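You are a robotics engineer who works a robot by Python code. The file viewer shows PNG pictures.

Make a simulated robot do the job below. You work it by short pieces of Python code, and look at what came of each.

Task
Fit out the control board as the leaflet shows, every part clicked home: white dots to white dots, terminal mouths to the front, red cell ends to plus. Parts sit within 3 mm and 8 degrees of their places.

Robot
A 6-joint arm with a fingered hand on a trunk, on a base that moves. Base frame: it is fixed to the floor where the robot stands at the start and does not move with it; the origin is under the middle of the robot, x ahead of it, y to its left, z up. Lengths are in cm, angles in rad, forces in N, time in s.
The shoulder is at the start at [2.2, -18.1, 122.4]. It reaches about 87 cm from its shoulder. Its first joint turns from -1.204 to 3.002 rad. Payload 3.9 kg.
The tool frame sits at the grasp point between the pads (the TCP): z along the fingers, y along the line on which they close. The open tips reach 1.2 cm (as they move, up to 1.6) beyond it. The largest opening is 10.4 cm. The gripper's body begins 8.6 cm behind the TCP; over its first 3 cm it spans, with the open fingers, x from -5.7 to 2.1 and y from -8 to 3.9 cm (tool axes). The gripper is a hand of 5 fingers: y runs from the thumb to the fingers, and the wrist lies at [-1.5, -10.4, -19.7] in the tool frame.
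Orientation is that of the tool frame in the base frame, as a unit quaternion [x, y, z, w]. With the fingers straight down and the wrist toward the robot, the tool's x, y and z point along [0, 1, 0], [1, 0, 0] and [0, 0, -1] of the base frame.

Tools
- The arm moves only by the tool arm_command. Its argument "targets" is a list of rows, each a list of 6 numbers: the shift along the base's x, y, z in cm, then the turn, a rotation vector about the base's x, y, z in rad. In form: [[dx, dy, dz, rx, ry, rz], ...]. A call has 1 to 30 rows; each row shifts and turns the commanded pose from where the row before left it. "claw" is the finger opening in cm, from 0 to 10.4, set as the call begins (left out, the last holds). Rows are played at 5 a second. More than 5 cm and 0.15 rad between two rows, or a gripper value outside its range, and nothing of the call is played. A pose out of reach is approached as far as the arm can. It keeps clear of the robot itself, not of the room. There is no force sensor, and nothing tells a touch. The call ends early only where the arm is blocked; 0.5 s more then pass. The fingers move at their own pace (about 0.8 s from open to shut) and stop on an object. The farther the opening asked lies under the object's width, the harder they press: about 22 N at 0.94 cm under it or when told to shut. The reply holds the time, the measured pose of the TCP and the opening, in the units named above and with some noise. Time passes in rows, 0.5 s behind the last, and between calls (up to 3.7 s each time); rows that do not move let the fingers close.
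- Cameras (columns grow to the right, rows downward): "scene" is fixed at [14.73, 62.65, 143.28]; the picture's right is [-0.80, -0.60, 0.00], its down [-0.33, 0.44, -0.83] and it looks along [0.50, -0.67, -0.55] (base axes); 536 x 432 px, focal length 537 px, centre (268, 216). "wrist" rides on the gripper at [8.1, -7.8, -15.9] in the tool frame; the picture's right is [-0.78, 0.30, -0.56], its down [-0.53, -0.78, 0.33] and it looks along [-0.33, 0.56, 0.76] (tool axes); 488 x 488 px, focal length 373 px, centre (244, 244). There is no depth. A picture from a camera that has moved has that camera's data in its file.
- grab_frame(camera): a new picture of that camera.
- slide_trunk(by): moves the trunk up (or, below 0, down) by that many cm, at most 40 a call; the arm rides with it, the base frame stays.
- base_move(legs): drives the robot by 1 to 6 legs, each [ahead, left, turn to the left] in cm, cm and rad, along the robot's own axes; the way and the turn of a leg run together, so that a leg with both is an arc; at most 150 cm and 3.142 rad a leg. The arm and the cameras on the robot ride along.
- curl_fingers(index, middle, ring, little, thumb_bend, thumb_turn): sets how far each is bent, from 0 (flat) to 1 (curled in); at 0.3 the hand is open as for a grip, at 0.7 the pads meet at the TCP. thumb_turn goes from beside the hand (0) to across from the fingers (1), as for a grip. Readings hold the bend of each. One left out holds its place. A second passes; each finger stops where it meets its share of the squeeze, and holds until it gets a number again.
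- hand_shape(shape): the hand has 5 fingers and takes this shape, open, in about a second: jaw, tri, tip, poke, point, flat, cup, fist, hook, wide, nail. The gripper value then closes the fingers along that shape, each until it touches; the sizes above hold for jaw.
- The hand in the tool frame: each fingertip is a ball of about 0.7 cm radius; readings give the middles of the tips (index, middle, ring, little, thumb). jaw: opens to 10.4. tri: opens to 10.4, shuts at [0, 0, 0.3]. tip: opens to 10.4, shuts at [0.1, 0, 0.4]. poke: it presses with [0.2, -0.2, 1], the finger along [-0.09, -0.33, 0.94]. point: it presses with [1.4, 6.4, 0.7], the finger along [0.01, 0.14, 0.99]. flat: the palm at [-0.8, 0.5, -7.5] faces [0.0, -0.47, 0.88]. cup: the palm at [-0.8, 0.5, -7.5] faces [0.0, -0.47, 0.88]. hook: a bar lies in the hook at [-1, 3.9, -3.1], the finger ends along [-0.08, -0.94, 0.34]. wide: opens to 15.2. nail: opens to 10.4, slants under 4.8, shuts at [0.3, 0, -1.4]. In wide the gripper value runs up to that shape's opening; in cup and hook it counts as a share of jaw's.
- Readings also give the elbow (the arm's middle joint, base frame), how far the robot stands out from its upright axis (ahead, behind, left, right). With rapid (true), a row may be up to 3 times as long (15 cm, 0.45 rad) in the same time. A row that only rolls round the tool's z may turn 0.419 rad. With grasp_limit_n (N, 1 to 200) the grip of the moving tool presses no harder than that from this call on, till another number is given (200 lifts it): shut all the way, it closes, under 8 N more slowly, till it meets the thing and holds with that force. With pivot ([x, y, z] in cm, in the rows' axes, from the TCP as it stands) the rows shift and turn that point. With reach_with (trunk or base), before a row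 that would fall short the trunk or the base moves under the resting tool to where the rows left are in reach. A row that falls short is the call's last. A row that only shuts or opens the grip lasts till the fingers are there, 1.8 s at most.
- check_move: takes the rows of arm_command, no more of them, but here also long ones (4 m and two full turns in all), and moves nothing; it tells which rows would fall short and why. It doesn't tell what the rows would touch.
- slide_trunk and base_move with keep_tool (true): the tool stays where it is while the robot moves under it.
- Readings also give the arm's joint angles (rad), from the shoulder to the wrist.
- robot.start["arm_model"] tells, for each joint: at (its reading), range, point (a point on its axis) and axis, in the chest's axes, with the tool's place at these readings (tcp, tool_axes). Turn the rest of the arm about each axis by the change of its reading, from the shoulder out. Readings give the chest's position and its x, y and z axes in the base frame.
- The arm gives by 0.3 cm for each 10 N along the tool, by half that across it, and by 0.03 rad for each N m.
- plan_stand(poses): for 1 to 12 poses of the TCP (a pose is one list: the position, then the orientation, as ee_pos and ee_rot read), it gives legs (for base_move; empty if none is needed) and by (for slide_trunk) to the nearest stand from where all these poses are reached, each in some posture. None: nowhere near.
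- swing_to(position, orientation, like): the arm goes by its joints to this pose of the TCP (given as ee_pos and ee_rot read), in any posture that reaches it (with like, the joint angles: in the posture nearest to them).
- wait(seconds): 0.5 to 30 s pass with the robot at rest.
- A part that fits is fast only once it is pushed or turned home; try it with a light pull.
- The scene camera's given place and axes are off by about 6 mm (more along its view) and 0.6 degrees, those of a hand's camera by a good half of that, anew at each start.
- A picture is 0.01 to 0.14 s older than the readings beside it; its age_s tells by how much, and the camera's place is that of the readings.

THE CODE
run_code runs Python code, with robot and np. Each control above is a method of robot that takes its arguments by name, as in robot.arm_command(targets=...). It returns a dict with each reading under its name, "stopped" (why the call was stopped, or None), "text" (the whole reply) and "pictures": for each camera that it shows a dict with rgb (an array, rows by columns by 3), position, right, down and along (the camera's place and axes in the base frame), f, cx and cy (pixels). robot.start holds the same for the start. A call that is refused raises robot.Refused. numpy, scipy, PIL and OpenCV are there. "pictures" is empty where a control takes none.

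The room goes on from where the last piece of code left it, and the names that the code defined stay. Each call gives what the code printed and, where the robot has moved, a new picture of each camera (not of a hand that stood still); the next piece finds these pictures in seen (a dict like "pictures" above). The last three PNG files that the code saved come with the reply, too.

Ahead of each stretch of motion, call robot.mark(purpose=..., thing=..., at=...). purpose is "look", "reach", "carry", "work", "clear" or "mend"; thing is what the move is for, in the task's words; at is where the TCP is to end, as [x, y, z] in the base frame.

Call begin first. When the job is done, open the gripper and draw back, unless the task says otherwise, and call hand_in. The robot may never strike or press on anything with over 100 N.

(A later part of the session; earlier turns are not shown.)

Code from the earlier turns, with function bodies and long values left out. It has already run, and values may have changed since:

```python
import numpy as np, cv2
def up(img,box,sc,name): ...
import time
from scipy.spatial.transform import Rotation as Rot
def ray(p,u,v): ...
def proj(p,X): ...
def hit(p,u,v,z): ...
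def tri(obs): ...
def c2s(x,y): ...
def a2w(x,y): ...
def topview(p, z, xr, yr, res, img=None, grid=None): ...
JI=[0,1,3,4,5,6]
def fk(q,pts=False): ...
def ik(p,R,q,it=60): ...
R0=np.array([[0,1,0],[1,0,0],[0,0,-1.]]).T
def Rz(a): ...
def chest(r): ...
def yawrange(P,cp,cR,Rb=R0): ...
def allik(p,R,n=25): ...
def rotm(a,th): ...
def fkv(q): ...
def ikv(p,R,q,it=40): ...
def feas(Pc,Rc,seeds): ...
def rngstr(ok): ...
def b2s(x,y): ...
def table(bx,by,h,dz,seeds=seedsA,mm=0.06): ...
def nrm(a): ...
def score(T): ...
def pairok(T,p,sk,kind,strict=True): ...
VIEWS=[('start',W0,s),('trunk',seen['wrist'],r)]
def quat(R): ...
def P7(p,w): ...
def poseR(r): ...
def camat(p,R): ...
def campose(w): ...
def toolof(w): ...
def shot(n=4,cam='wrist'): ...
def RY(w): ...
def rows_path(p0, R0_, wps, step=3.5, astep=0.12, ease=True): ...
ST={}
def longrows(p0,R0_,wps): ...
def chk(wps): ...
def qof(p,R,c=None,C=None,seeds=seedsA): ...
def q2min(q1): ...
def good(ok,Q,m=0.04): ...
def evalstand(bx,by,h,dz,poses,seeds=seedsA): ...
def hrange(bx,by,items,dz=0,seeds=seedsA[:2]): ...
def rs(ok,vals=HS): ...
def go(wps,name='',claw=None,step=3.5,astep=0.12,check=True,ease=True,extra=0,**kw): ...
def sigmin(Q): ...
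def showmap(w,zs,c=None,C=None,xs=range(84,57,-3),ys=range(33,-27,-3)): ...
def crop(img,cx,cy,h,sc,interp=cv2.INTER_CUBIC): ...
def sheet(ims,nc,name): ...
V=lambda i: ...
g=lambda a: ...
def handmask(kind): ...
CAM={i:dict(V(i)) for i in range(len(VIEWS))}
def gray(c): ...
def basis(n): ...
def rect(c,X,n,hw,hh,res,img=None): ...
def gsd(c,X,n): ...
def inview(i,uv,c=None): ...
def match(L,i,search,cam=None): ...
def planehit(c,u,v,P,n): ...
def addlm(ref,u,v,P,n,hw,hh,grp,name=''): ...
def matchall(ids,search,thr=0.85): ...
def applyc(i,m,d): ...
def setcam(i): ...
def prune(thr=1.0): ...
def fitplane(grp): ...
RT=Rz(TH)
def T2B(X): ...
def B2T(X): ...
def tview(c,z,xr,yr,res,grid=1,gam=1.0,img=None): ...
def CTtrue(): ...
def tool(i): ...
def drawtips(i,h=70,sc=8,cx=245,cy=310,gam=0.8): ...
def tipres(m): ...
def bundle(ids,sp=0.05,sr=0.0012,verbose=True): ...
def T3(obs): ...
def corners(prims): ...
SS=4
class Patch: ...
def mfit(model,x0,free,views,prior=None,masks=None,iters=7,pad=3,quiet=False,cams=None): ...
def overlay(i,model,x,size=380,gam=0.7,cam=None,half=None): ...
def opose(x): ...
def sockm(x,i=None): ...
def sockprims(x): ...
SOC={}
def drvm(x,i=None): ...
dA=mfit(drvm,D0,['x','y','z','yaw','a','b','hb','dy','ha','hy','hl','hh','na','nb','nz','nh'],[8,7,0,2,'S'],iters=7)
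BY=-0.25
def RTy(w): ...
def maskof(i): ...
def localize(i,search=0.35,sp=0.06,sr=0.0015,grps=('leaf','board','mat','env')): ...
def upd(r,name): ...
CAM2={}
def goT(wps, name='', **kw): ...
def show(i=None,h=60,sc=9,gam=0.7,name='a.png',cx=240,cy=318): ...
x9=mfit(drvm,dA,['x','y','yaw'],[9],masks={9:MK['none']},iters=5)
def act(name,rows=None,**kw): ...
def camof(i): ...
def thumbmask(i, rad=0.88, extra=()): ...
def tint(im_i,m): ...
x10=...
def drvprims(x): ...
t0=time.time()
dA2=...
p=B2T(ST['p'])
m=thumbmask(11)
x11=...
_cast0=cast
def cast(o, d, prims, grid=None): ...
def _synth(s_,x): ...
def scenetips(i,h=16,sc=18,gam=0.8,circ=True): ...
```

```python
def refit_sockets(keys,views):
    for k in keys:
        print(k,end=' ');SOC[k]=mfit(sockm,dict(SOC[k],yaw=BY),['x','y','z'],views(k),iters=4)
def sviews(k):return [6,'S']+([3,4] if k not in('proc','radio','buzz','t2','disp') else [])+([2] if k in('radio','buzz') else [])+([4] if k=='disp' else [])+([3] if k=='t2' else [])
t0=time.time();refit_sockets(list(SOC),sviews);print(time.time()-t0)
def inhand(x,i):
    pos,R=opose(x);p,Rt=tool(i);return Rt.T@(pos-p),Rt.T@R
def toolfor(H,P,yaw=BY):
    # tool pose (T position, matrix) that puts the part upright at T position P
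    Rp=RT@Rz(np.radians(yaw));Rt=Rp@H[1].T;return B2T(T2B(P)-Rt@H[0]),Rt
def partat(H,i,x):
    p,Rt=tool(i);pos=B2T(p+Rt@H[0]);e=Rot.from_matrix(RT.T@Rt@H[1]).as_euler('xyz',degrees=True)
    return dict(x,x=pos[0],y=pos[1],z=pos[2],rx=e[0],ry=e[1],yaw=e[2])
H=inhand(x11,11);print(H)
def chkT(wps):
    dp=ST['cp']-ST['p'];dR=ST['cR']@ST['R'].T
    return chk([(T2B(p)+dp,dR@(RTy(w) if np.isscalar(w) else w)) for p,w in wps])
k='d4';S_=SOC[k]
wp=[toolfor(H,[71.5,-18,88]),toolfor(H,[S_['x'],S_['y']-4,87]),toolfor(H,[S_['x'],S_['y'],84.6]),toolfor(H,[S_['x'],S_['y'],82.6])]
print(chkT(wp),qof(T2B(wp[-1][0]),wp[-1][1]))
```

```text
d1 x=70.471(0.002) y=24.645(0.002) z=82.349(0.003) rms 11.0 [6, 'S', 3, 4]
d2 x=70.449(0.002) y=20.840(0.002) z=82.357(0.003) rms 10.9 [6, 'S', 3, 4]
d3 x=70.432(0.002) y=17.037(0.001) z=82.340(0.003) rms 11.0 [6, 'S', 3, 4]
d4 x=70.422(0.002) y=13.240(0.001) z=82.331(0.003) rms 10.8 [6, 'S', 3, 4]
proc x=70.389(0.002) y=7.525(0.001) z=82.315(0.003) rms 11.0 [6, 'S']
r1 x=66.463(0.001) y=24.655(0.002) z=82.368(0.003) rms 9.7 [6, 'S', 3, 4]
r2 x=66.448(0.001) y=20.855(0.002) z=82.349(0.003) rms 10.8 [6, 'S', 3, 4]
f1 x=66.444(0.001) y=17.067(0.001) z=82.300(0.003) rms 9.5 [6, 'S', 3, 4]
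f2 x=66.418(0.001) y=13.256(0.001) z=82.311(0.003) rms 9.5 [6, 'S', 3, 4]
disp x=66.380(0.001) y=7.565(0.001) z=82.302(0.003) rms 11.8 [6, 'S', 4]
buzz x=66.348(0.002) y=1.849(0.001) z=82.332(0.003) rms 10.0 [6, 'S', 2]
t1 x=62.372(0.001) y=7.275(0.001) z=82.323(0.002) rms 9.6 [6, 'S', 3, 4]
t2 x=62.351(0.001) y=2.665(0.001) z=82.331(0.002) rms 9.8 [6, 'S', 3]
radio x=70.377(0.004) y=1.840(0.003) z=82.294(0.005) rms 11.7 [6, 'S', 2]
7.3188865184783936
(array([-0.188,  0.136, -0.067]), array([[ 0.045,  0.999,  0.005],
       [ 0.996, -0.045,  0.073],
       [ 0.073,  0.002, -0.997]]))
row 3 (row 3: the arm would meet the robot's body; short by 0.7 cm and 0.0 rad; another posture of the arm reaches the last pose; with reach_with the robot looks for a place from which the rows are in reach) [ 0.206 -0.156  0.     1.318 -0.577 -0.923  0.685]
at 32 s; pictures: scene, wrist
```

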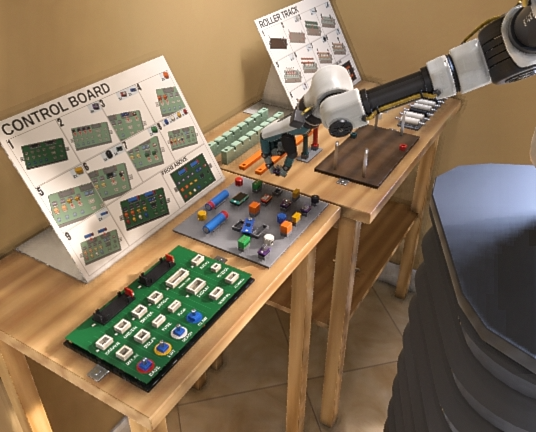

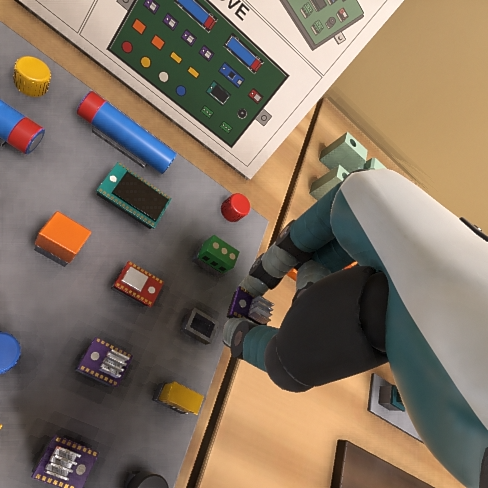

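```python
def basepose(r=None):
    b=(r or ST['r'])['robot x, y, heading'];return np.array([b[0],b[1],0.]),b[2]
def pre(pose,dh):
    # T pose that a base turn by dh carries into the given T pose
    c,_=basepose();P,R=pose;R=RTy(R) if np.isscalar(R) else R
    return B2T(c+Rz(-dh)@(T2B(P)-c)),Rz(-dh)@R
def turn(dh,name='turn',legs=None):
    c0,h0=basepose();off=ST['cp']-ST['p'];dR=ST['cR']@ST['R'].T
    r=robot.base_move(legs=legs or [[0,0,float(dh)]])
    c1,h1=basepose(r);D=Rz(h1-h0)
    ST['cp']=c1+D@(ST['cp']-c0);ST['cR']=D@ST['cR']
    upd(r,name);print('  base',r['robot x, y, heading'])
    ST['cp']=ST['p']+D@off;ST['cR']=D@dR@D.T@ST['R']
    if r['stopped']:print(r['text']);ST['cp'],ST['cR']=ST['p'].copy(),ST['R'].copy()
    return r
def qafter(pose,dh):
    P,R=pre(pose,dh);c,C=chest(ST['r']);q=qof(T2B(P),R,c,C)
    return None if q is None else (q[JI],'body margin %.2f'%(q[1]-q2min(q[0])),'sig %.2f'%sigmin(q[None])[0])
dh=np.radians(14)
hov=toolfor(H,[S_['x'],S_['y'],86.2])
print(qafter(hov,dh),qafter(toolfor(H,[S_['x'],S_['y'],82.8]),dh))
wp=[toolfor(H,[71.0,-24,87]),pre(hov,dh)];print(wp)
r=goT(wp,'carry dA')
r=turn(dh)
show(sc=5,h=85,gam=.8)
```

```text
(array([ 0.058,  0.073,  1.615, -0.431, -1.148,  0.825]), 'body margin 0.10', 'sig 0.42') (array([ 0.055,  0.069,  1.502, -0.461, -1.043,  0.882]), 'body margin 0.10', 'sig 0.40')
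[(array([ 70.879, -23.805,  86.924]), array([[-0.056,  0.996,  0.073],
       [ 0.998,  0.055,  0.009],
       [ 0.005,  0.073, -0.997]])), (array([69.432, -0.206, 86.124]), array([[ 0.187,  0.98 ,  0.073],
       [ 0.982, -0.187, -0.009],
       [ 0.005,  0.073, -0.997]]))]
  loc n {'leaf': 60, 'board': 4, 'mat': 0, 'env': 0} med 0.14 out 0 [ 0.05   0.066 -0.067] [ 0.073 -0.027 -0.013]
carry dA #12 t 34.7 T-tcp [69.594  0.064 86.373] err [-0.074  0.374  0.091] rot [ -0.22  -4.1  -16.84] w 1.05 idx [0.09 0.94 0.39] th [ 0.04 -1.41  0.16] stop None
  loc n {'leaf': 19, 'board': 12, 'mat': 0, 'env': 0} med 0.16 out 1 [ 0.065  0.061 -0.003] [ 0.011 -0.052  0.014]
turn #13 t 36.1 T-tcp [70.389 13.789 86.377] err [0.1   0.657 0.095] rot [ 0.3  -4.09 -2.77] w 0.97 idx [0.09 0.94 0.39] th [ 0.1  -1.48  0.3 ] stop None
  base [12.9, 11.51, 0.789]
at 36 s; pictures: scene, wrist, a.png
```

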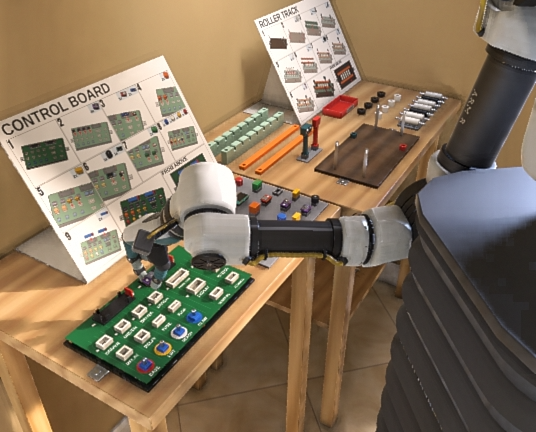

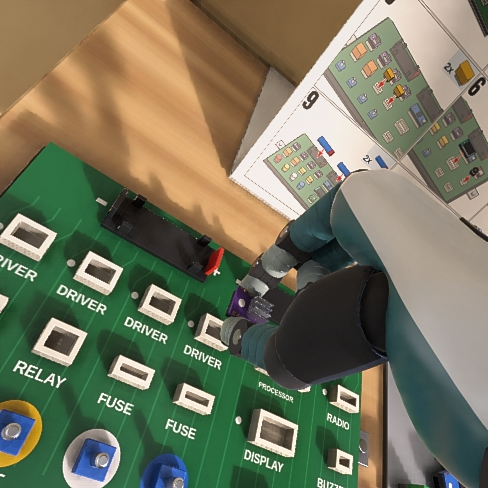

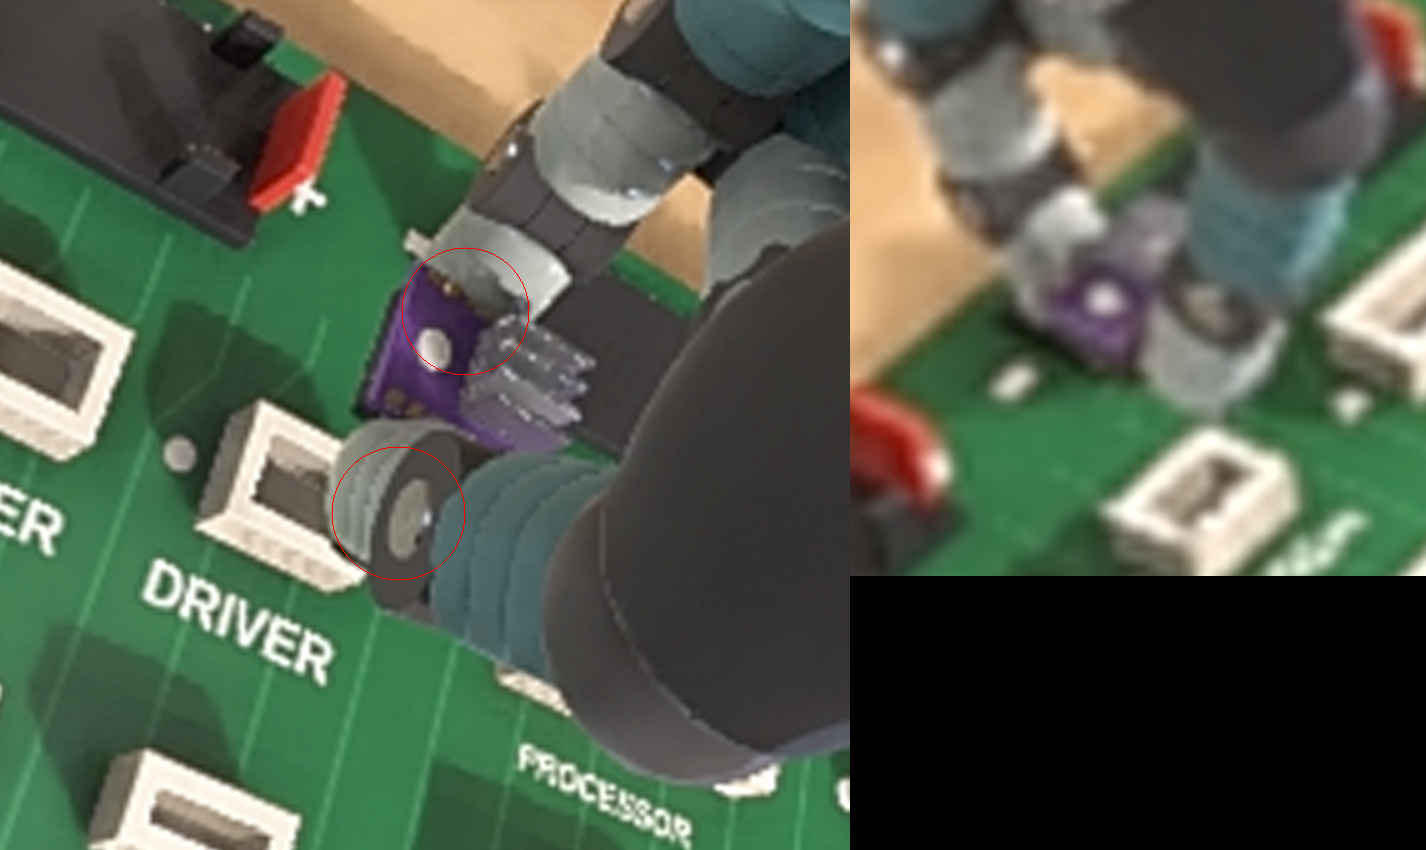

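```python
def held(model,x,i,Hh,free=('x','y','z','yaw','rx','ry'),prior=None,scene=False,iters=10,mask=None):
    x0=partat(Hh,i,x);m=thumbmask(i) if mask is None else mask
    vs=[i]+(['S%d'%i] if scene else [])
    y=mfit(model,x0,list(free),vs,masks={i:m},cams={'S%d'%i:CAM2['S%d'%i]},prior=prior or {'z':0.3},iters=iters)
    Hn=inhand(y,i);print('  in hand',Hn[0],np.degrees(Rot.from_matrix(R0@Hn[1]).as_rotvec()));return y,Hn
x11['plug']=0
x12,H12=held(drvm,x11,12,H,iters=14)
x13,H13=held(drvm,x11,13,H12,iters=14)
print(H[0],np.degrees(Rot.from_matrix(R0@H[1]).as_rotvec()))
gm=lambda a,g_:(255*(a/255.)**g_).astype(np.uint8)
sheet([gm(crop(CAM[i]['rgb'],248,310,32,6),.6) for i in(11,12,13)]+[overlay(i,drvm,x,384,0.6,half=32) for i,x in((11,x11),(12,x12),(13,x13))]+[overlay('S%d'%i,drvm,dict(x,plug=1),384,0.7,cam=CAM2['S%d'%i],half=16) for i,x in((11,x11),(12,x12),(13,x13))],3,'a.png')
print(ST['r']['bend'],ST['r']['fingertips'])
```

```text
x=69.656(0.003) y=-0.132(0.003) z=86.470(0.005) yaw=-13.405(0.142) rx=-0.425(0.155) ry=-1.456(0.227) rms 11.4 [12]
  in hand [-0.169  0.123 -0.089] [-0.644  2.614  3.45 ]
x=70.474(0.005) y=13.656(0.004) z=86.431(0.007) yaw=-3.203(0.192) rx=-0.157(0.236) ry=-1.180(0.271) rms 10.9 [13]
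  in hand [-0.128  0.095 -0.048] [-0.581  2.902 -0.425]
[-0.188  0.136 -0.067] [-0.201  4.202  2.589]
[0.67, 1.0, 1.0, 1.0, 0.65, 1.0] [[0.09, 0.94, 0.39], [-0.77, -0.18, -5.82], [-2.5, -0.47, -6.5], [-3.74, -0.59, -7.05], [0.1, -1.48, 0.3]]
at 36 s; pictures: a.png
```

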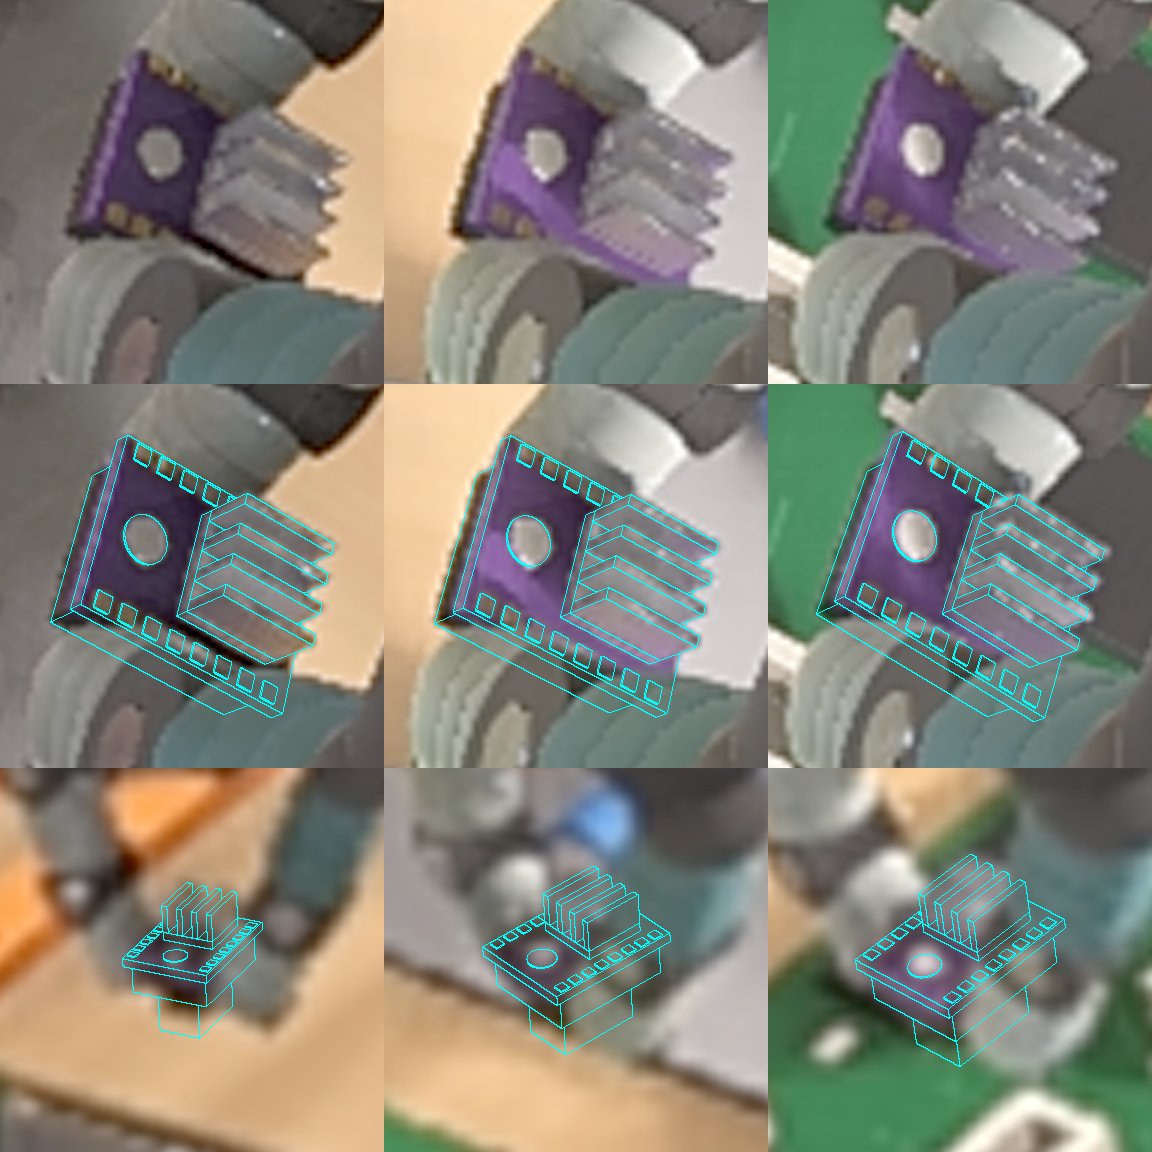

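```python
r=goT([toolfor(H13,[S_['x'],S_['y'],84.15])],'hover d4',step=1.2)
x14,H14=held(drvm,x11,14,H13,iters=12)
def sockcheck(i,keys):
    m=np.maximum(maskof(i),0).copy();cv2.circle(m,(245,310),30,1,-1)
    for k in keys:
        print(k,'model %.3f %.3f:'%(SOC[k]['x'],SOC[k]['y']),end=' ');mfit(sockm,SOC[k],['x','y'],[i],masks={i:m},iters=4)
sockcheck(14,['d3','f2','f1'])
def both(i,model,x,k,size=700,half=45,gam=.7):
    def mm(x_,i_):
        pos,R,pr=model(x_,i_);return pos,R,pr
    c=camof(i);a=overlay(i,model,x,size,gam,cam=c,half=half)
    pos,R,pr=model(x,i);uv=proj(c,corners(pr)@R.T+pos);m=(uv.min(0)+uv.max(0))/2;sc=size/(2*half);a=np.ascontiguousarray(a)
    s_=SOC[k];ps,Rs=opose(s_)
    for aa,bb in((s_['a'],s_['b']),(s_['a']+s_['t'],s_['b']+s_['t'])):
        P=np.array([[aa,bb,0],[aa,-bb,0],[-aa,-bb,0],[-aa,bb,0]])@Rs.T+ps;cv2.polylines(a,[((proj(c,P)-m+half)*sc).astype(np.int32)],True,(255,0,0),1)
    return a
sheet([both(14,drvm,x14,'d4'),both('S14',drvm,x14,'d4',half=18)],2,'a.png')
```

```text
loc n {'leaf': 13, 'board': 13, 'mat': 0, 'env': 0} med 0.18 out 1 [ 0.108  0.058 -0.063] [ 0.007 -0.029  0.027]
hover d4 #14 t 37.2 T-tcp [70.331 13.327 84.123] err [-0.16   0.303  0.116] rot [ 0.51 -2.83  0.27] w 0.97 idx [0.09 0.94 0.39] th [ 0.1  -1.48  0.3 ] stop None
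x=70.393(0.006) y=13.227(0.005) z=84.227(0.008) yaw=-0.387(0.221) rx=0.591(0.288) ry=0.751(0.302) rms 11.7 [14]
  in hand [-0.099  0.066 -0.102] [ 0.077  3.573 -0.68 ]
d3 model 70.432 17.037: x=70.423(0.001) y=17.021(0.001) rms 14.0 [14]
f2 model 66.418 13.256: x=66.410(0.001) y=13.232(0.001) rms 10.6 [14]
f1 model 66.444 17.067: x=66.430(0.000) y=17.035(0.001) rms 10.5 [14]
at 37 s; pictures: scene, wrist, a.png
```

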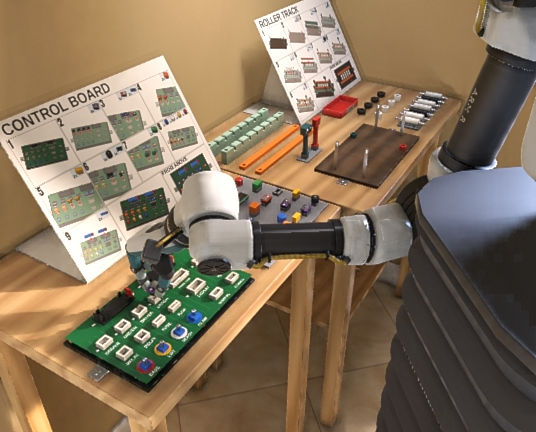

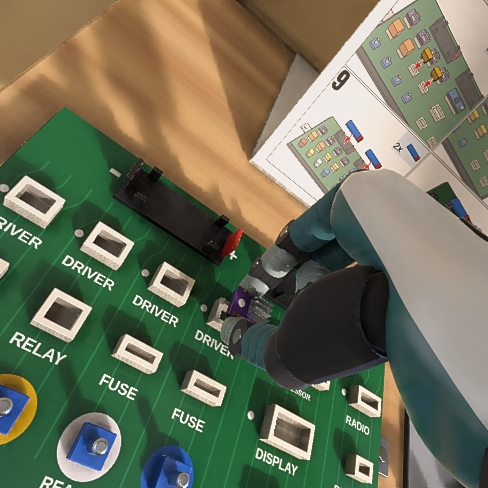

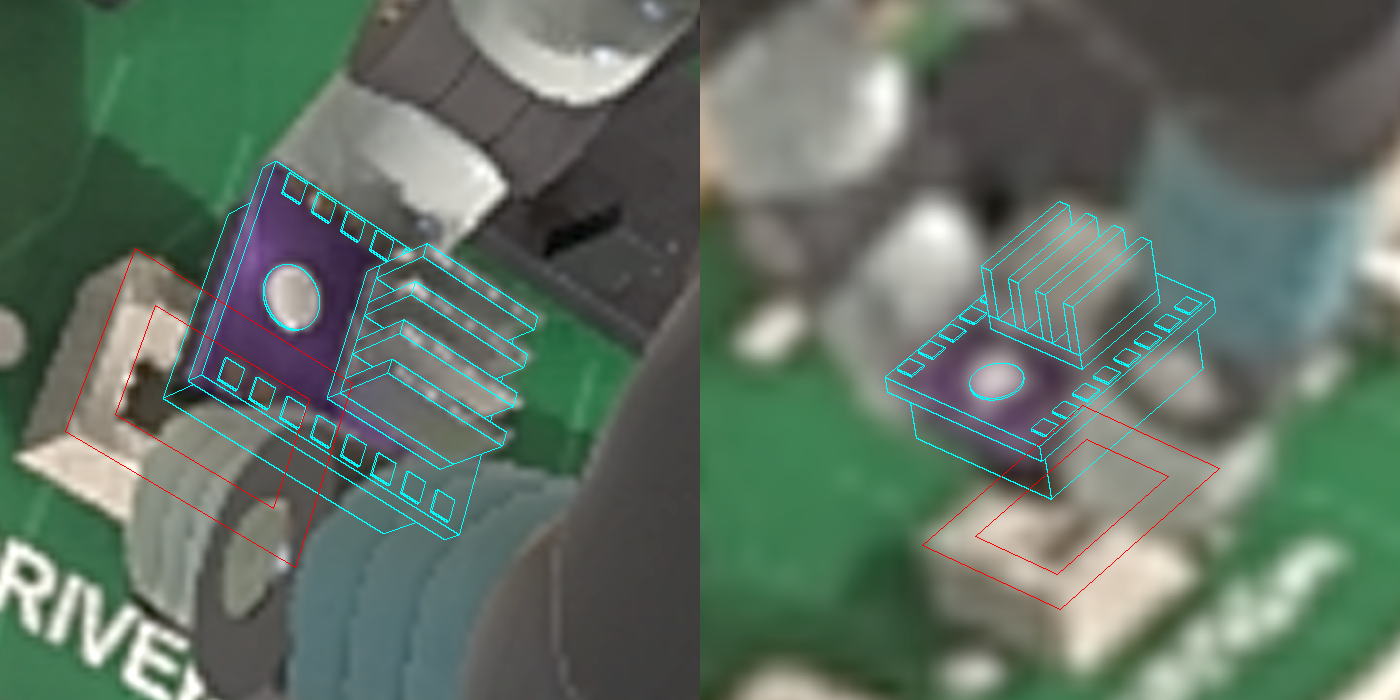

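```python
robot.mark(purpose='work',thing='driver',at=T2B([70.41,13.3,82.9]).tolist())
p=B2T(ST['p'])
r=goT([(p+[0.02,-0.01,-1.25],ST['R'])],'insert d4',step=0.45)
x15,H15=held(drvm,x11,15,H14,iters=12)
sheet([both(15,drvm,x15,'d4'),both('S15',drvm,x15,'d4',half=18)],2,'a.png')
```

```text
loc n {'leaf': 14, 'board': 13, 'mat': 0, 'env': 0} med 0.22 out 1 [-0.094  0.015  0.148] [-0.035 -0.048  0.019]
insert d4 #15 t 38.5 T-tcp [70.325 13.352 82.847] err [-0.186  0.339  0.09 ] rot [ 0.43 -2.92  0.25] w 0.97 idx [0.09 0.94 0.39] th [ 0.04 -1.29  0.18] stop None
x=70.405(0.006) y=13.314(0.005) z=83.021(0.010) yaw=0.117(0.218) rx=0.872(0.275) ry=1.447(0.267) rms 12.0 [15]
  in hand [-0.037  0.088 -0.169] [ 0.443  4.365 -0.167]
at 38 s; pictures: scene, wrist, a.png
```

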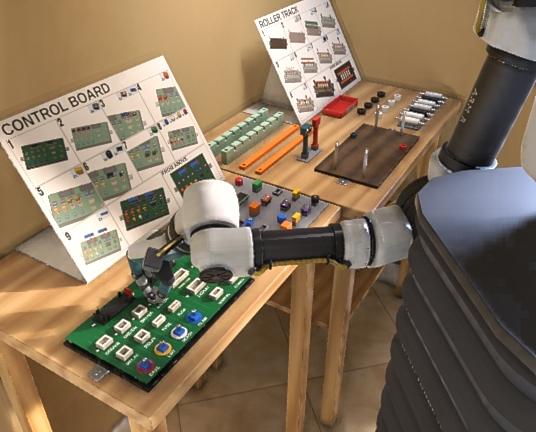

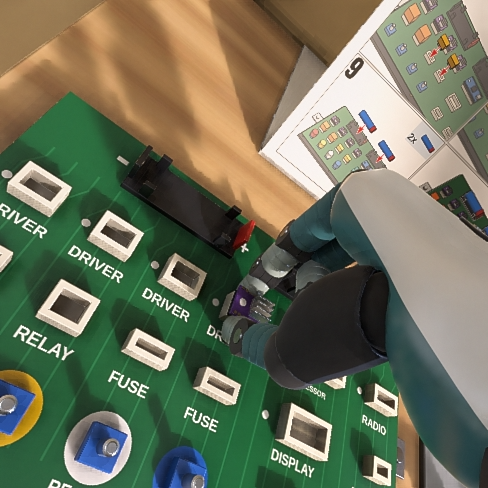

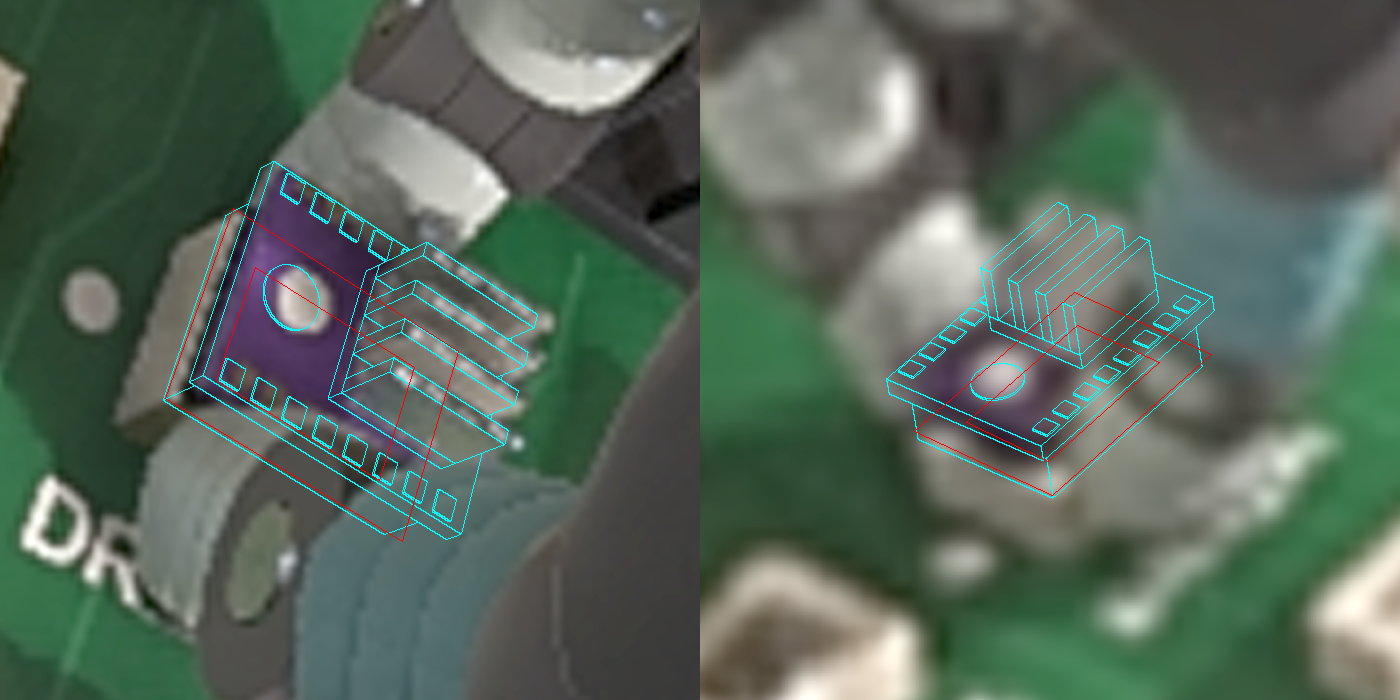

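```python
BG={}
_init0=Patch.__init__
def _init(s_,i,model,x,mask=None,pad=3,cam=None):
    _init0(s_,i,model,x,mask,pad,cam);s_.nb=12
    if s_.ok:
        for bm,bx in BG.get('objs',[]):
            pos,R,prims=bm(bx,i);lab,nm=cast((s_.c['position']-pos)@R,s_.d@R,prims,(s_.h*SS,s_.w*SS,lambda P:(proj(s_.c,P@R.T+pos)-[s_.x0,s_.y0])*SS))
            s_.sec=np.where(lab>0,lab-1+s_.nb,s_.sec);s_.nb+=len(nm)-1
    s_.blur=0
def _synth(s_,x):
    pos,R,prims=s_.model(x,s_.i)
    lab,nm=cast((s_.c['position']-pos)@R,s_.d@R,prims,(s_.h*SS,s_.w*SS,lambda P:(proj(s_.c,P@R.T+pos)-[s_.x0,s_.y0])*SS));K=len(nm)+s_.nb-1
    lab=np.where(lab==0,s_.sec,lab+s_.nb-1)
    if not hasattr(s_,'pix'):s_.pix=((np.arange(s_.h*SS)[:,None]//SS)*s_.w+np.arange(s_.w*SS)[None]//SS).ravel()
    A=np.bincount(s_.pix*K+lab,minlength=s_.h*s_.w*K).reshape(s_.h,s_.w,K).astype(np.float32)/SS**2
    b0=0.45 if not isinstance(s_.i,str) else 0.7
    A=cv2.GaussianBlur(A,(7,7),np.hypot(b0,s_.blur))[s_.roi].astype(float);y=(cv2.GaussianBlur(s_.img,(7,7),s_.blur) if s_.blur else s_.img)[s_.roi];Aw=A*s_.wt[:,None]
    col=np.linalg.solve(Aw.T@A+5e-2*np.eye(K),Aw.T@y+5e-2*y.mean(0));s_.pred=A@col;return s_.pred-y
Patch.__init__=_init;Patch.synth=_synth
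def mfit(model,x0,free,views,prior=None,masks=None,iters=7,pad=3,quiet=False,cams=None,bg=None,coarse=3):
    BG['objs']=bg or []
    x=dict(x0);free=list(free);ang=('yaw','rx','ry');st=np.array([0.8 if k in ang else 0.02 for k in free])
    def mk(v):
        y=dict(x);y.update(zip(free,v));return y
    v=np.array([x[k] for k in free],float);v0=v.copy();ps=np.array([(prior or {}).get(k,10. if k in ang else 0.5) for k in free])
    for it in range(iters+coarse):
        if it in(0,coarse):
            P=[Patch(i,model,mk(v),(masks or {}).get(i),pad,(cams or {}).get(i,CAM2.get(i))) for i in views];P=[p for p in P if p.ok]
            for p in P:p.blur=1.0 if it<coarse else 0
        if it>coarse:
            for p in P:p.reweight(mk(v))
        F=lambda v_:np.concatenate([p.res(mk(v_)) for p in P]+[(v_-v0)/ps*1.5])
        f=F(v);J=np.stack([(F(v+e*s1)-F(v-e*s1))/(2*s1) for e,s1 in zip(np.eye(len(v)),st)],1)
        dv=-np.linalg.solve(J.T@J,J.T@f);best=(f@f,v)
        for a in(0.5,1,2,4,8):
            f2=F(v+a*dv)
            if f2@f2<best[0]:best=(f2@f2,v+a*dv)
            elif a>=2:break
        v=best[1]
    sd=np.sqrt(np.diag(np.linalg.inv(J.T@J)))*2*np.sqrt(best[0]/len(f))
    x=mk(v);x['rms']=25*np.sqrt(best[0]/len(f))
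    if not quiet:print(' '.join('%s=%.3f'%(k,a) for k,a,b in zip(free,v,sd)),'rms %.1f'%x['rms'],[p.i for p in P])
    return x
def held(model,x,i,Hh,free=('x','y','z','yaw','rx','ry'),prior=None,scene=False,iters=8,mask=None,sock=None,dx=None):
    x0=partat(Hh,i,x);m=thumbmask(i) if mask is None else mask
    for k_,v_ in (dx or {}).items():x0[k_]+=v_
    vs=[i]+(['S%d'%i] if scene else [])
    y=mfit(model,x0,list(free),vs,masks={i:m},prior=prior or {'z':0.3},iters=iters,bg=[(sockm,SOC[sock])] if sock else None)
    Hn=inhand(y,i);print('  in hand',Hn[0],np.degrees(Rot.from_matrix(R0@Hn[1]).as_rotvec()));return y,Hn
x11b=mfit(drvm,x11,['x','y','z','yaw','rx','ry','hb','i'],[11],masks={11:thumbmask(11)})
x11['hb']=x11b['hb'];x11['i']=x11b['i']
x14,H14=held(drvm,x11,14,H13,sock='d4')
x15,H15=held(drvm,x11,15,H14,sock='d4')
x15b,_=held(drvm,x11,15,H14,sock='d4',dx=dict(z=.15))
x15c=mfit(drvm,dict(x15,x=70.41,y=13.22),['z','yaw','rx','ry'],[15],masks={15:thumbmask(15)},bg=[(sockm,SOC['d4'])])
sheet([both(15,drvm,x15,'d4',half=36),gm(crop(CAM[15]['rgb'],245,315,36,700/72),.6)],2,'a.png')
```

```text
x=70.609 y=-27.545 z=86.447 yaw=2.693 rx=-0.268 ry=2.994 hb=0.733 i=0.112 rms 8.2 [11]
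x=70.299 y=13.301 z=84.381 yaw=-0.356 rx=0.190 ry=1.096 rms 11.0 [14]
  in hand [-0.023 -0.019 -0.26 ] [-0.322  3.92  -0.639]
x=70.429 y=13.212 z=83.003 yaw=-0.750 rx=-0.512 ry=0.570 rms 10.5 [15]
  in hand [-0.139  0.111 -0.151] [-0.96   3.49  -0.981]
x=70.288 y=13.324 z=83.232 yaw=-0.768 rx=-1.236 ry=0.277 rms 10.5 [15]
  in hand [-0.025 -0.018 -0.386] [-1.687  3.204 -0.979]
z=83.025 yaw=-1.065 rx=-0.649 ry=1.101 rms 10.5 [15]
at 38 s; pictures: a.png
```

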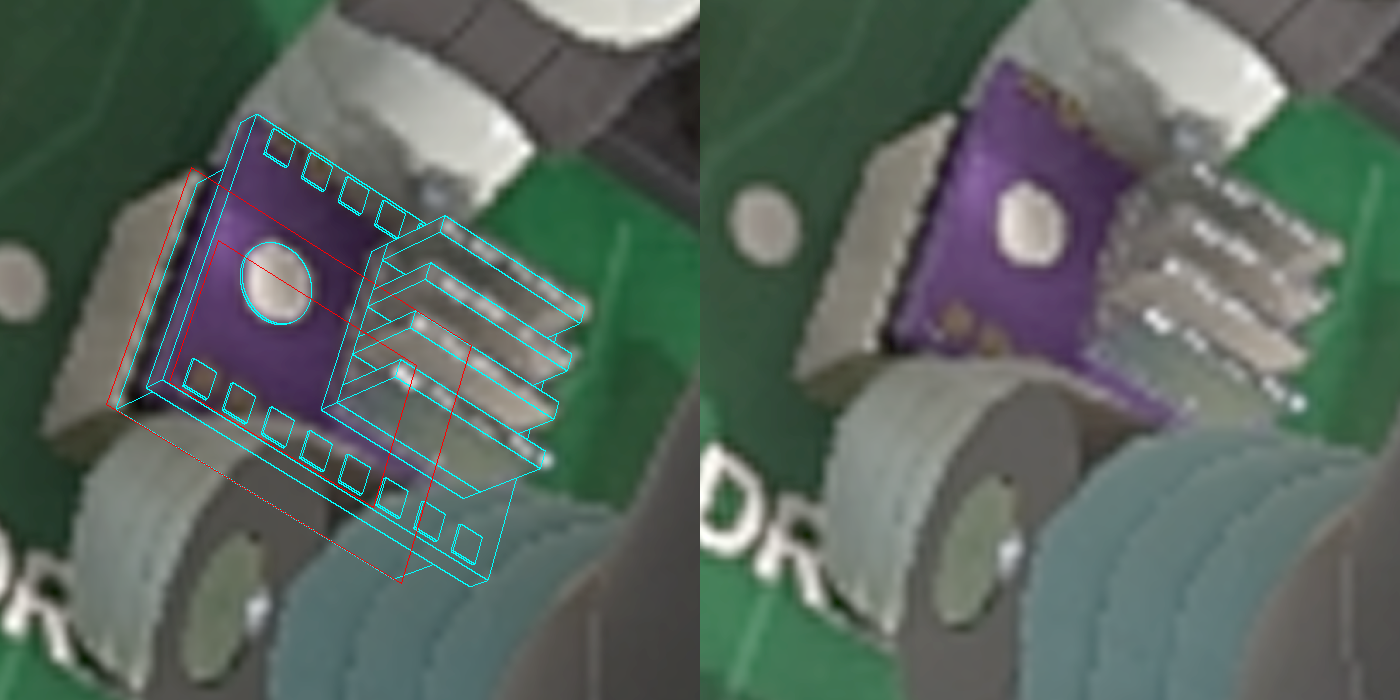

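```python
def depth(model,x,i,k,free=('z','yaw','rx','ry'),mask=None,z0=None):
    x0=dict(x,x=SOC[k]['x']-0.01,y=SOC[k]['y']-0.02,rx=0,ry=0,yaw=BY)
    if z0 is not None:x0['z']=z0
    y=mfit(model,x0,list(free),[i],masks={i:thumbmask(i) if mask is None else mask},bg=[(sockm,SOC[k])],iters=5,prior={'rx':2,'ry':2,'yaw':3});print('  above rim %.3f'%(y['z']-SOC[k]['z']));return y
r=act('push d4',[[0,0,-0.25,0,0,0]]*2)
x16=depth(drvm,x15,16,'d4')
sheet([both(16,drvm,x16,'d4',half=36),gm(crop(CAM[16]['rgb'],245,315,36,700/72),.6)],2,'a.png')
```

```text
loc n {'leaf': 14, 'board': 12, 'mat': 0, 'env': 0} med 0.19 out 1 [0.102 0.183 0.045] [ 0.01  -0.097  0.008]
push d4 #16 t 39.0 T-tcp [70.305 13.354 82.8  ] err [-0.206  0.34   0.543] rot [ 0.62 -3.12  0.28] w 1.04 idx [0.09 0.94 0.39] th [ 0.04 -1.29  0.18] stop None
z=83.031 yaw=-1.086 rx=-0.759 ry=0.869 rms 10.5 [16]
  above rim 0.700
at 39 s; pictures: scene, wrist, a.png
```

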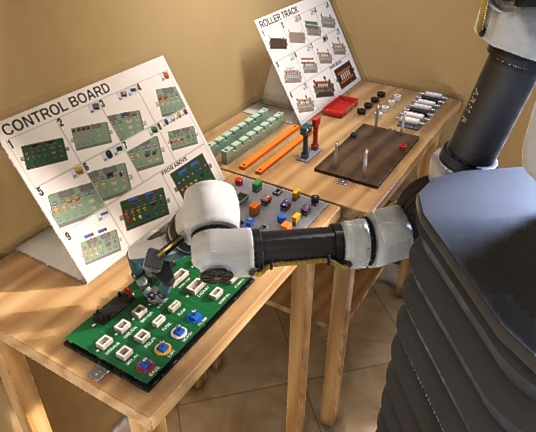

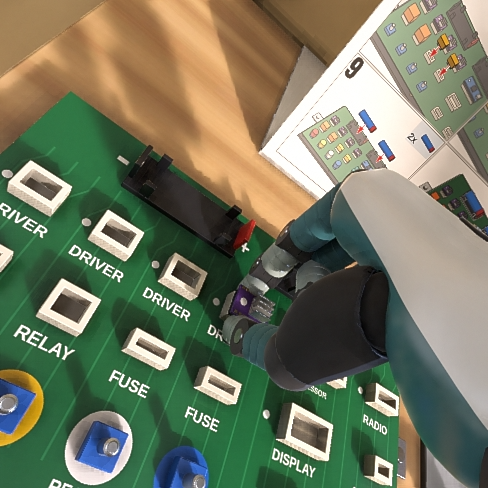

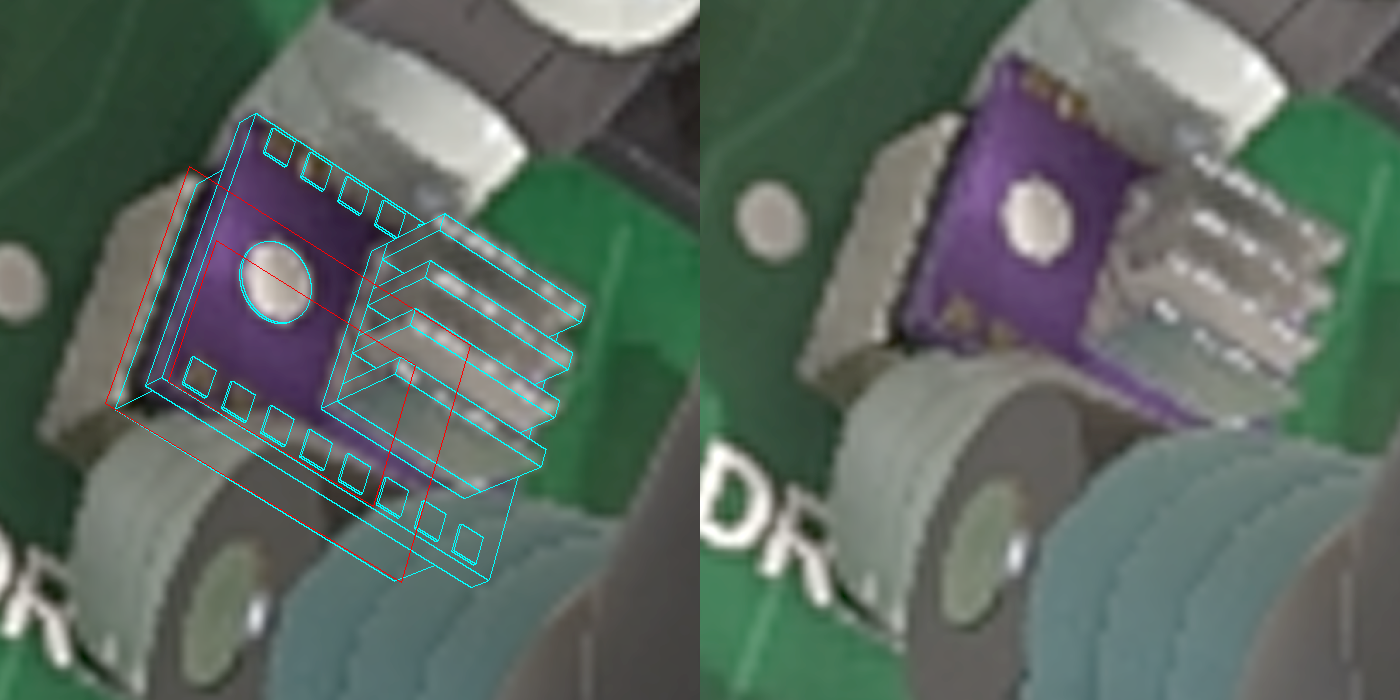

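```python
r=act('pull d4',[[0,0,0.42,0,0,0]]*2)
x17=depth(drvm,x15,17,'d4')
sheet([both(17,drvm,x17,'d4',half=36),gm(crop(CAM[17]['rgb'],245,315,36,700/72),.6)],2,'a.png')
```

```text
loc n {'leaf': 14, 'board': 13, 'mat': 0, 'env': 0} med 0.21 out 1 [-0.021  0.092  0.039] [-0.028 -0.091  0.046]
pull d4 #17 t 39.7 T-tcp [70.345 13.297 82.884] err [-0.166  0.284 -0.213] rot [ 0.54 -2.72  0.23] w 0.99 idx [0.09 0.94 0.39] th [ 0.04 -1.29  0.18] stop None
z=83.040 yaw=-1.188 rx=-0.219 ry=1.265 rms 10.4 [17]
  above rim 0.708
at 40 s; pictures: scene, wrist, a.png
```

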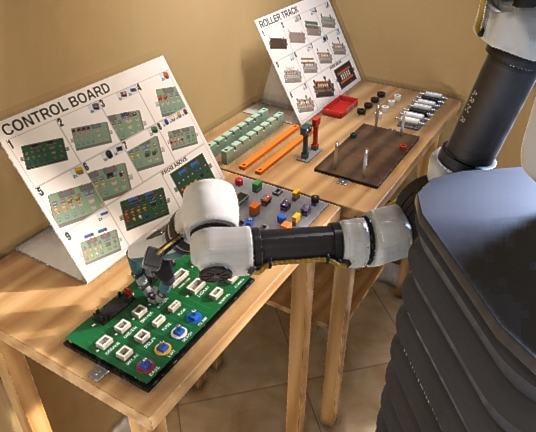

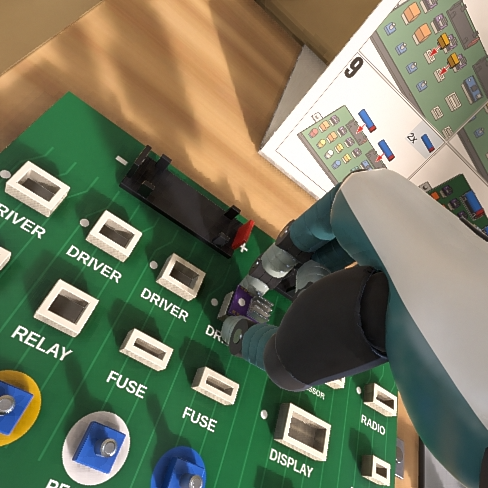

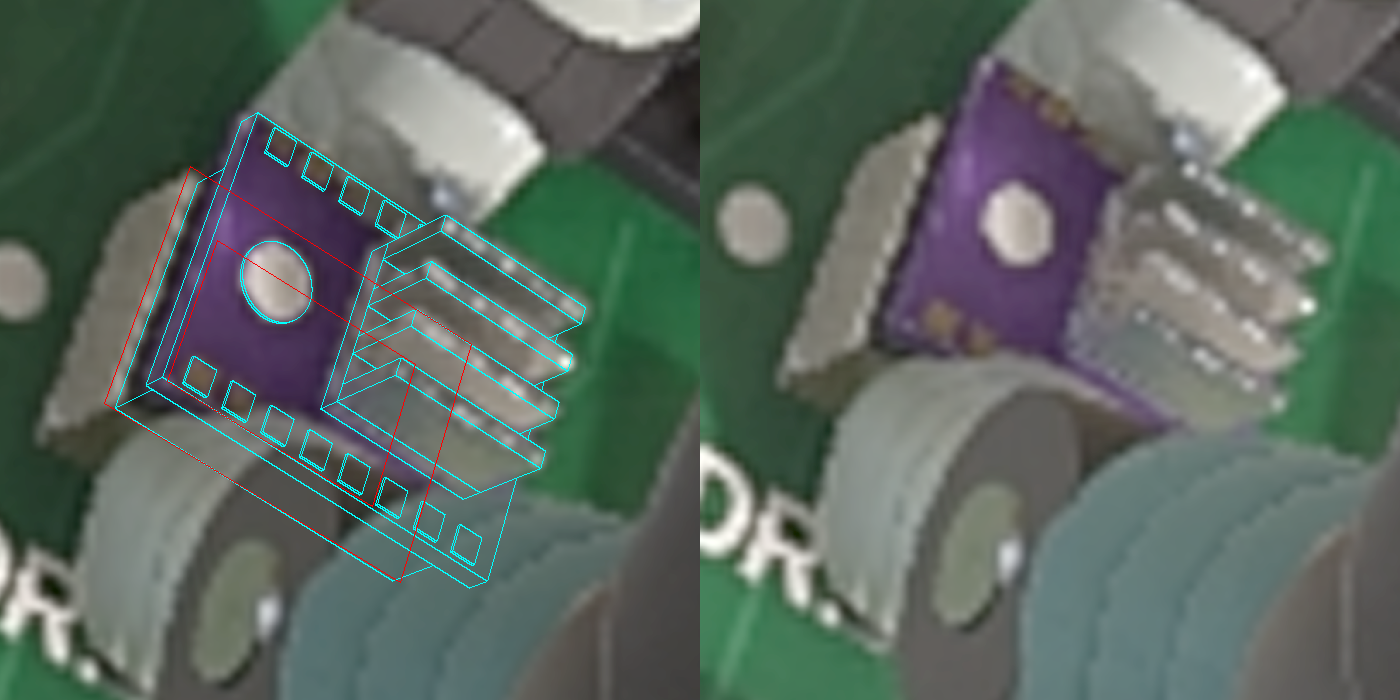

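```python
r=act('pull2 d4',[[0,0,0.3,0,0,0]])
x18=depth(drvm,x15,18,'d4')
sheet([both(18,drvm,x18,'d4',half=36),gm(crop(CAM[18]['rgb'],245,315,36,700/72),.6)],2,'a.png')
```

```text
loc n {'leaf': 14, 'board': 13, 'mat': 0, 'env': 0} med 0.23 out 1 [ 0.089 -0.065 -0.111] [-0.029  0.016 -0.037]
pull2 d4 #18 t 40.1 T-tcp [70.404 13.305 82.956] err [-0.107  0.292 -0.441] rot [ 0.4 -2.6  0.2] w 0.95 idx [0.09 0.94 0.39] th [ 0.05 -1.39  0.22] stop None
z=83.031 yaw=-1.121 rx=-0.130 ry=1.103 rms 10.4 [18]
  above rim 0.700
at 40 s; pictures: scene, wrist, a.png
```

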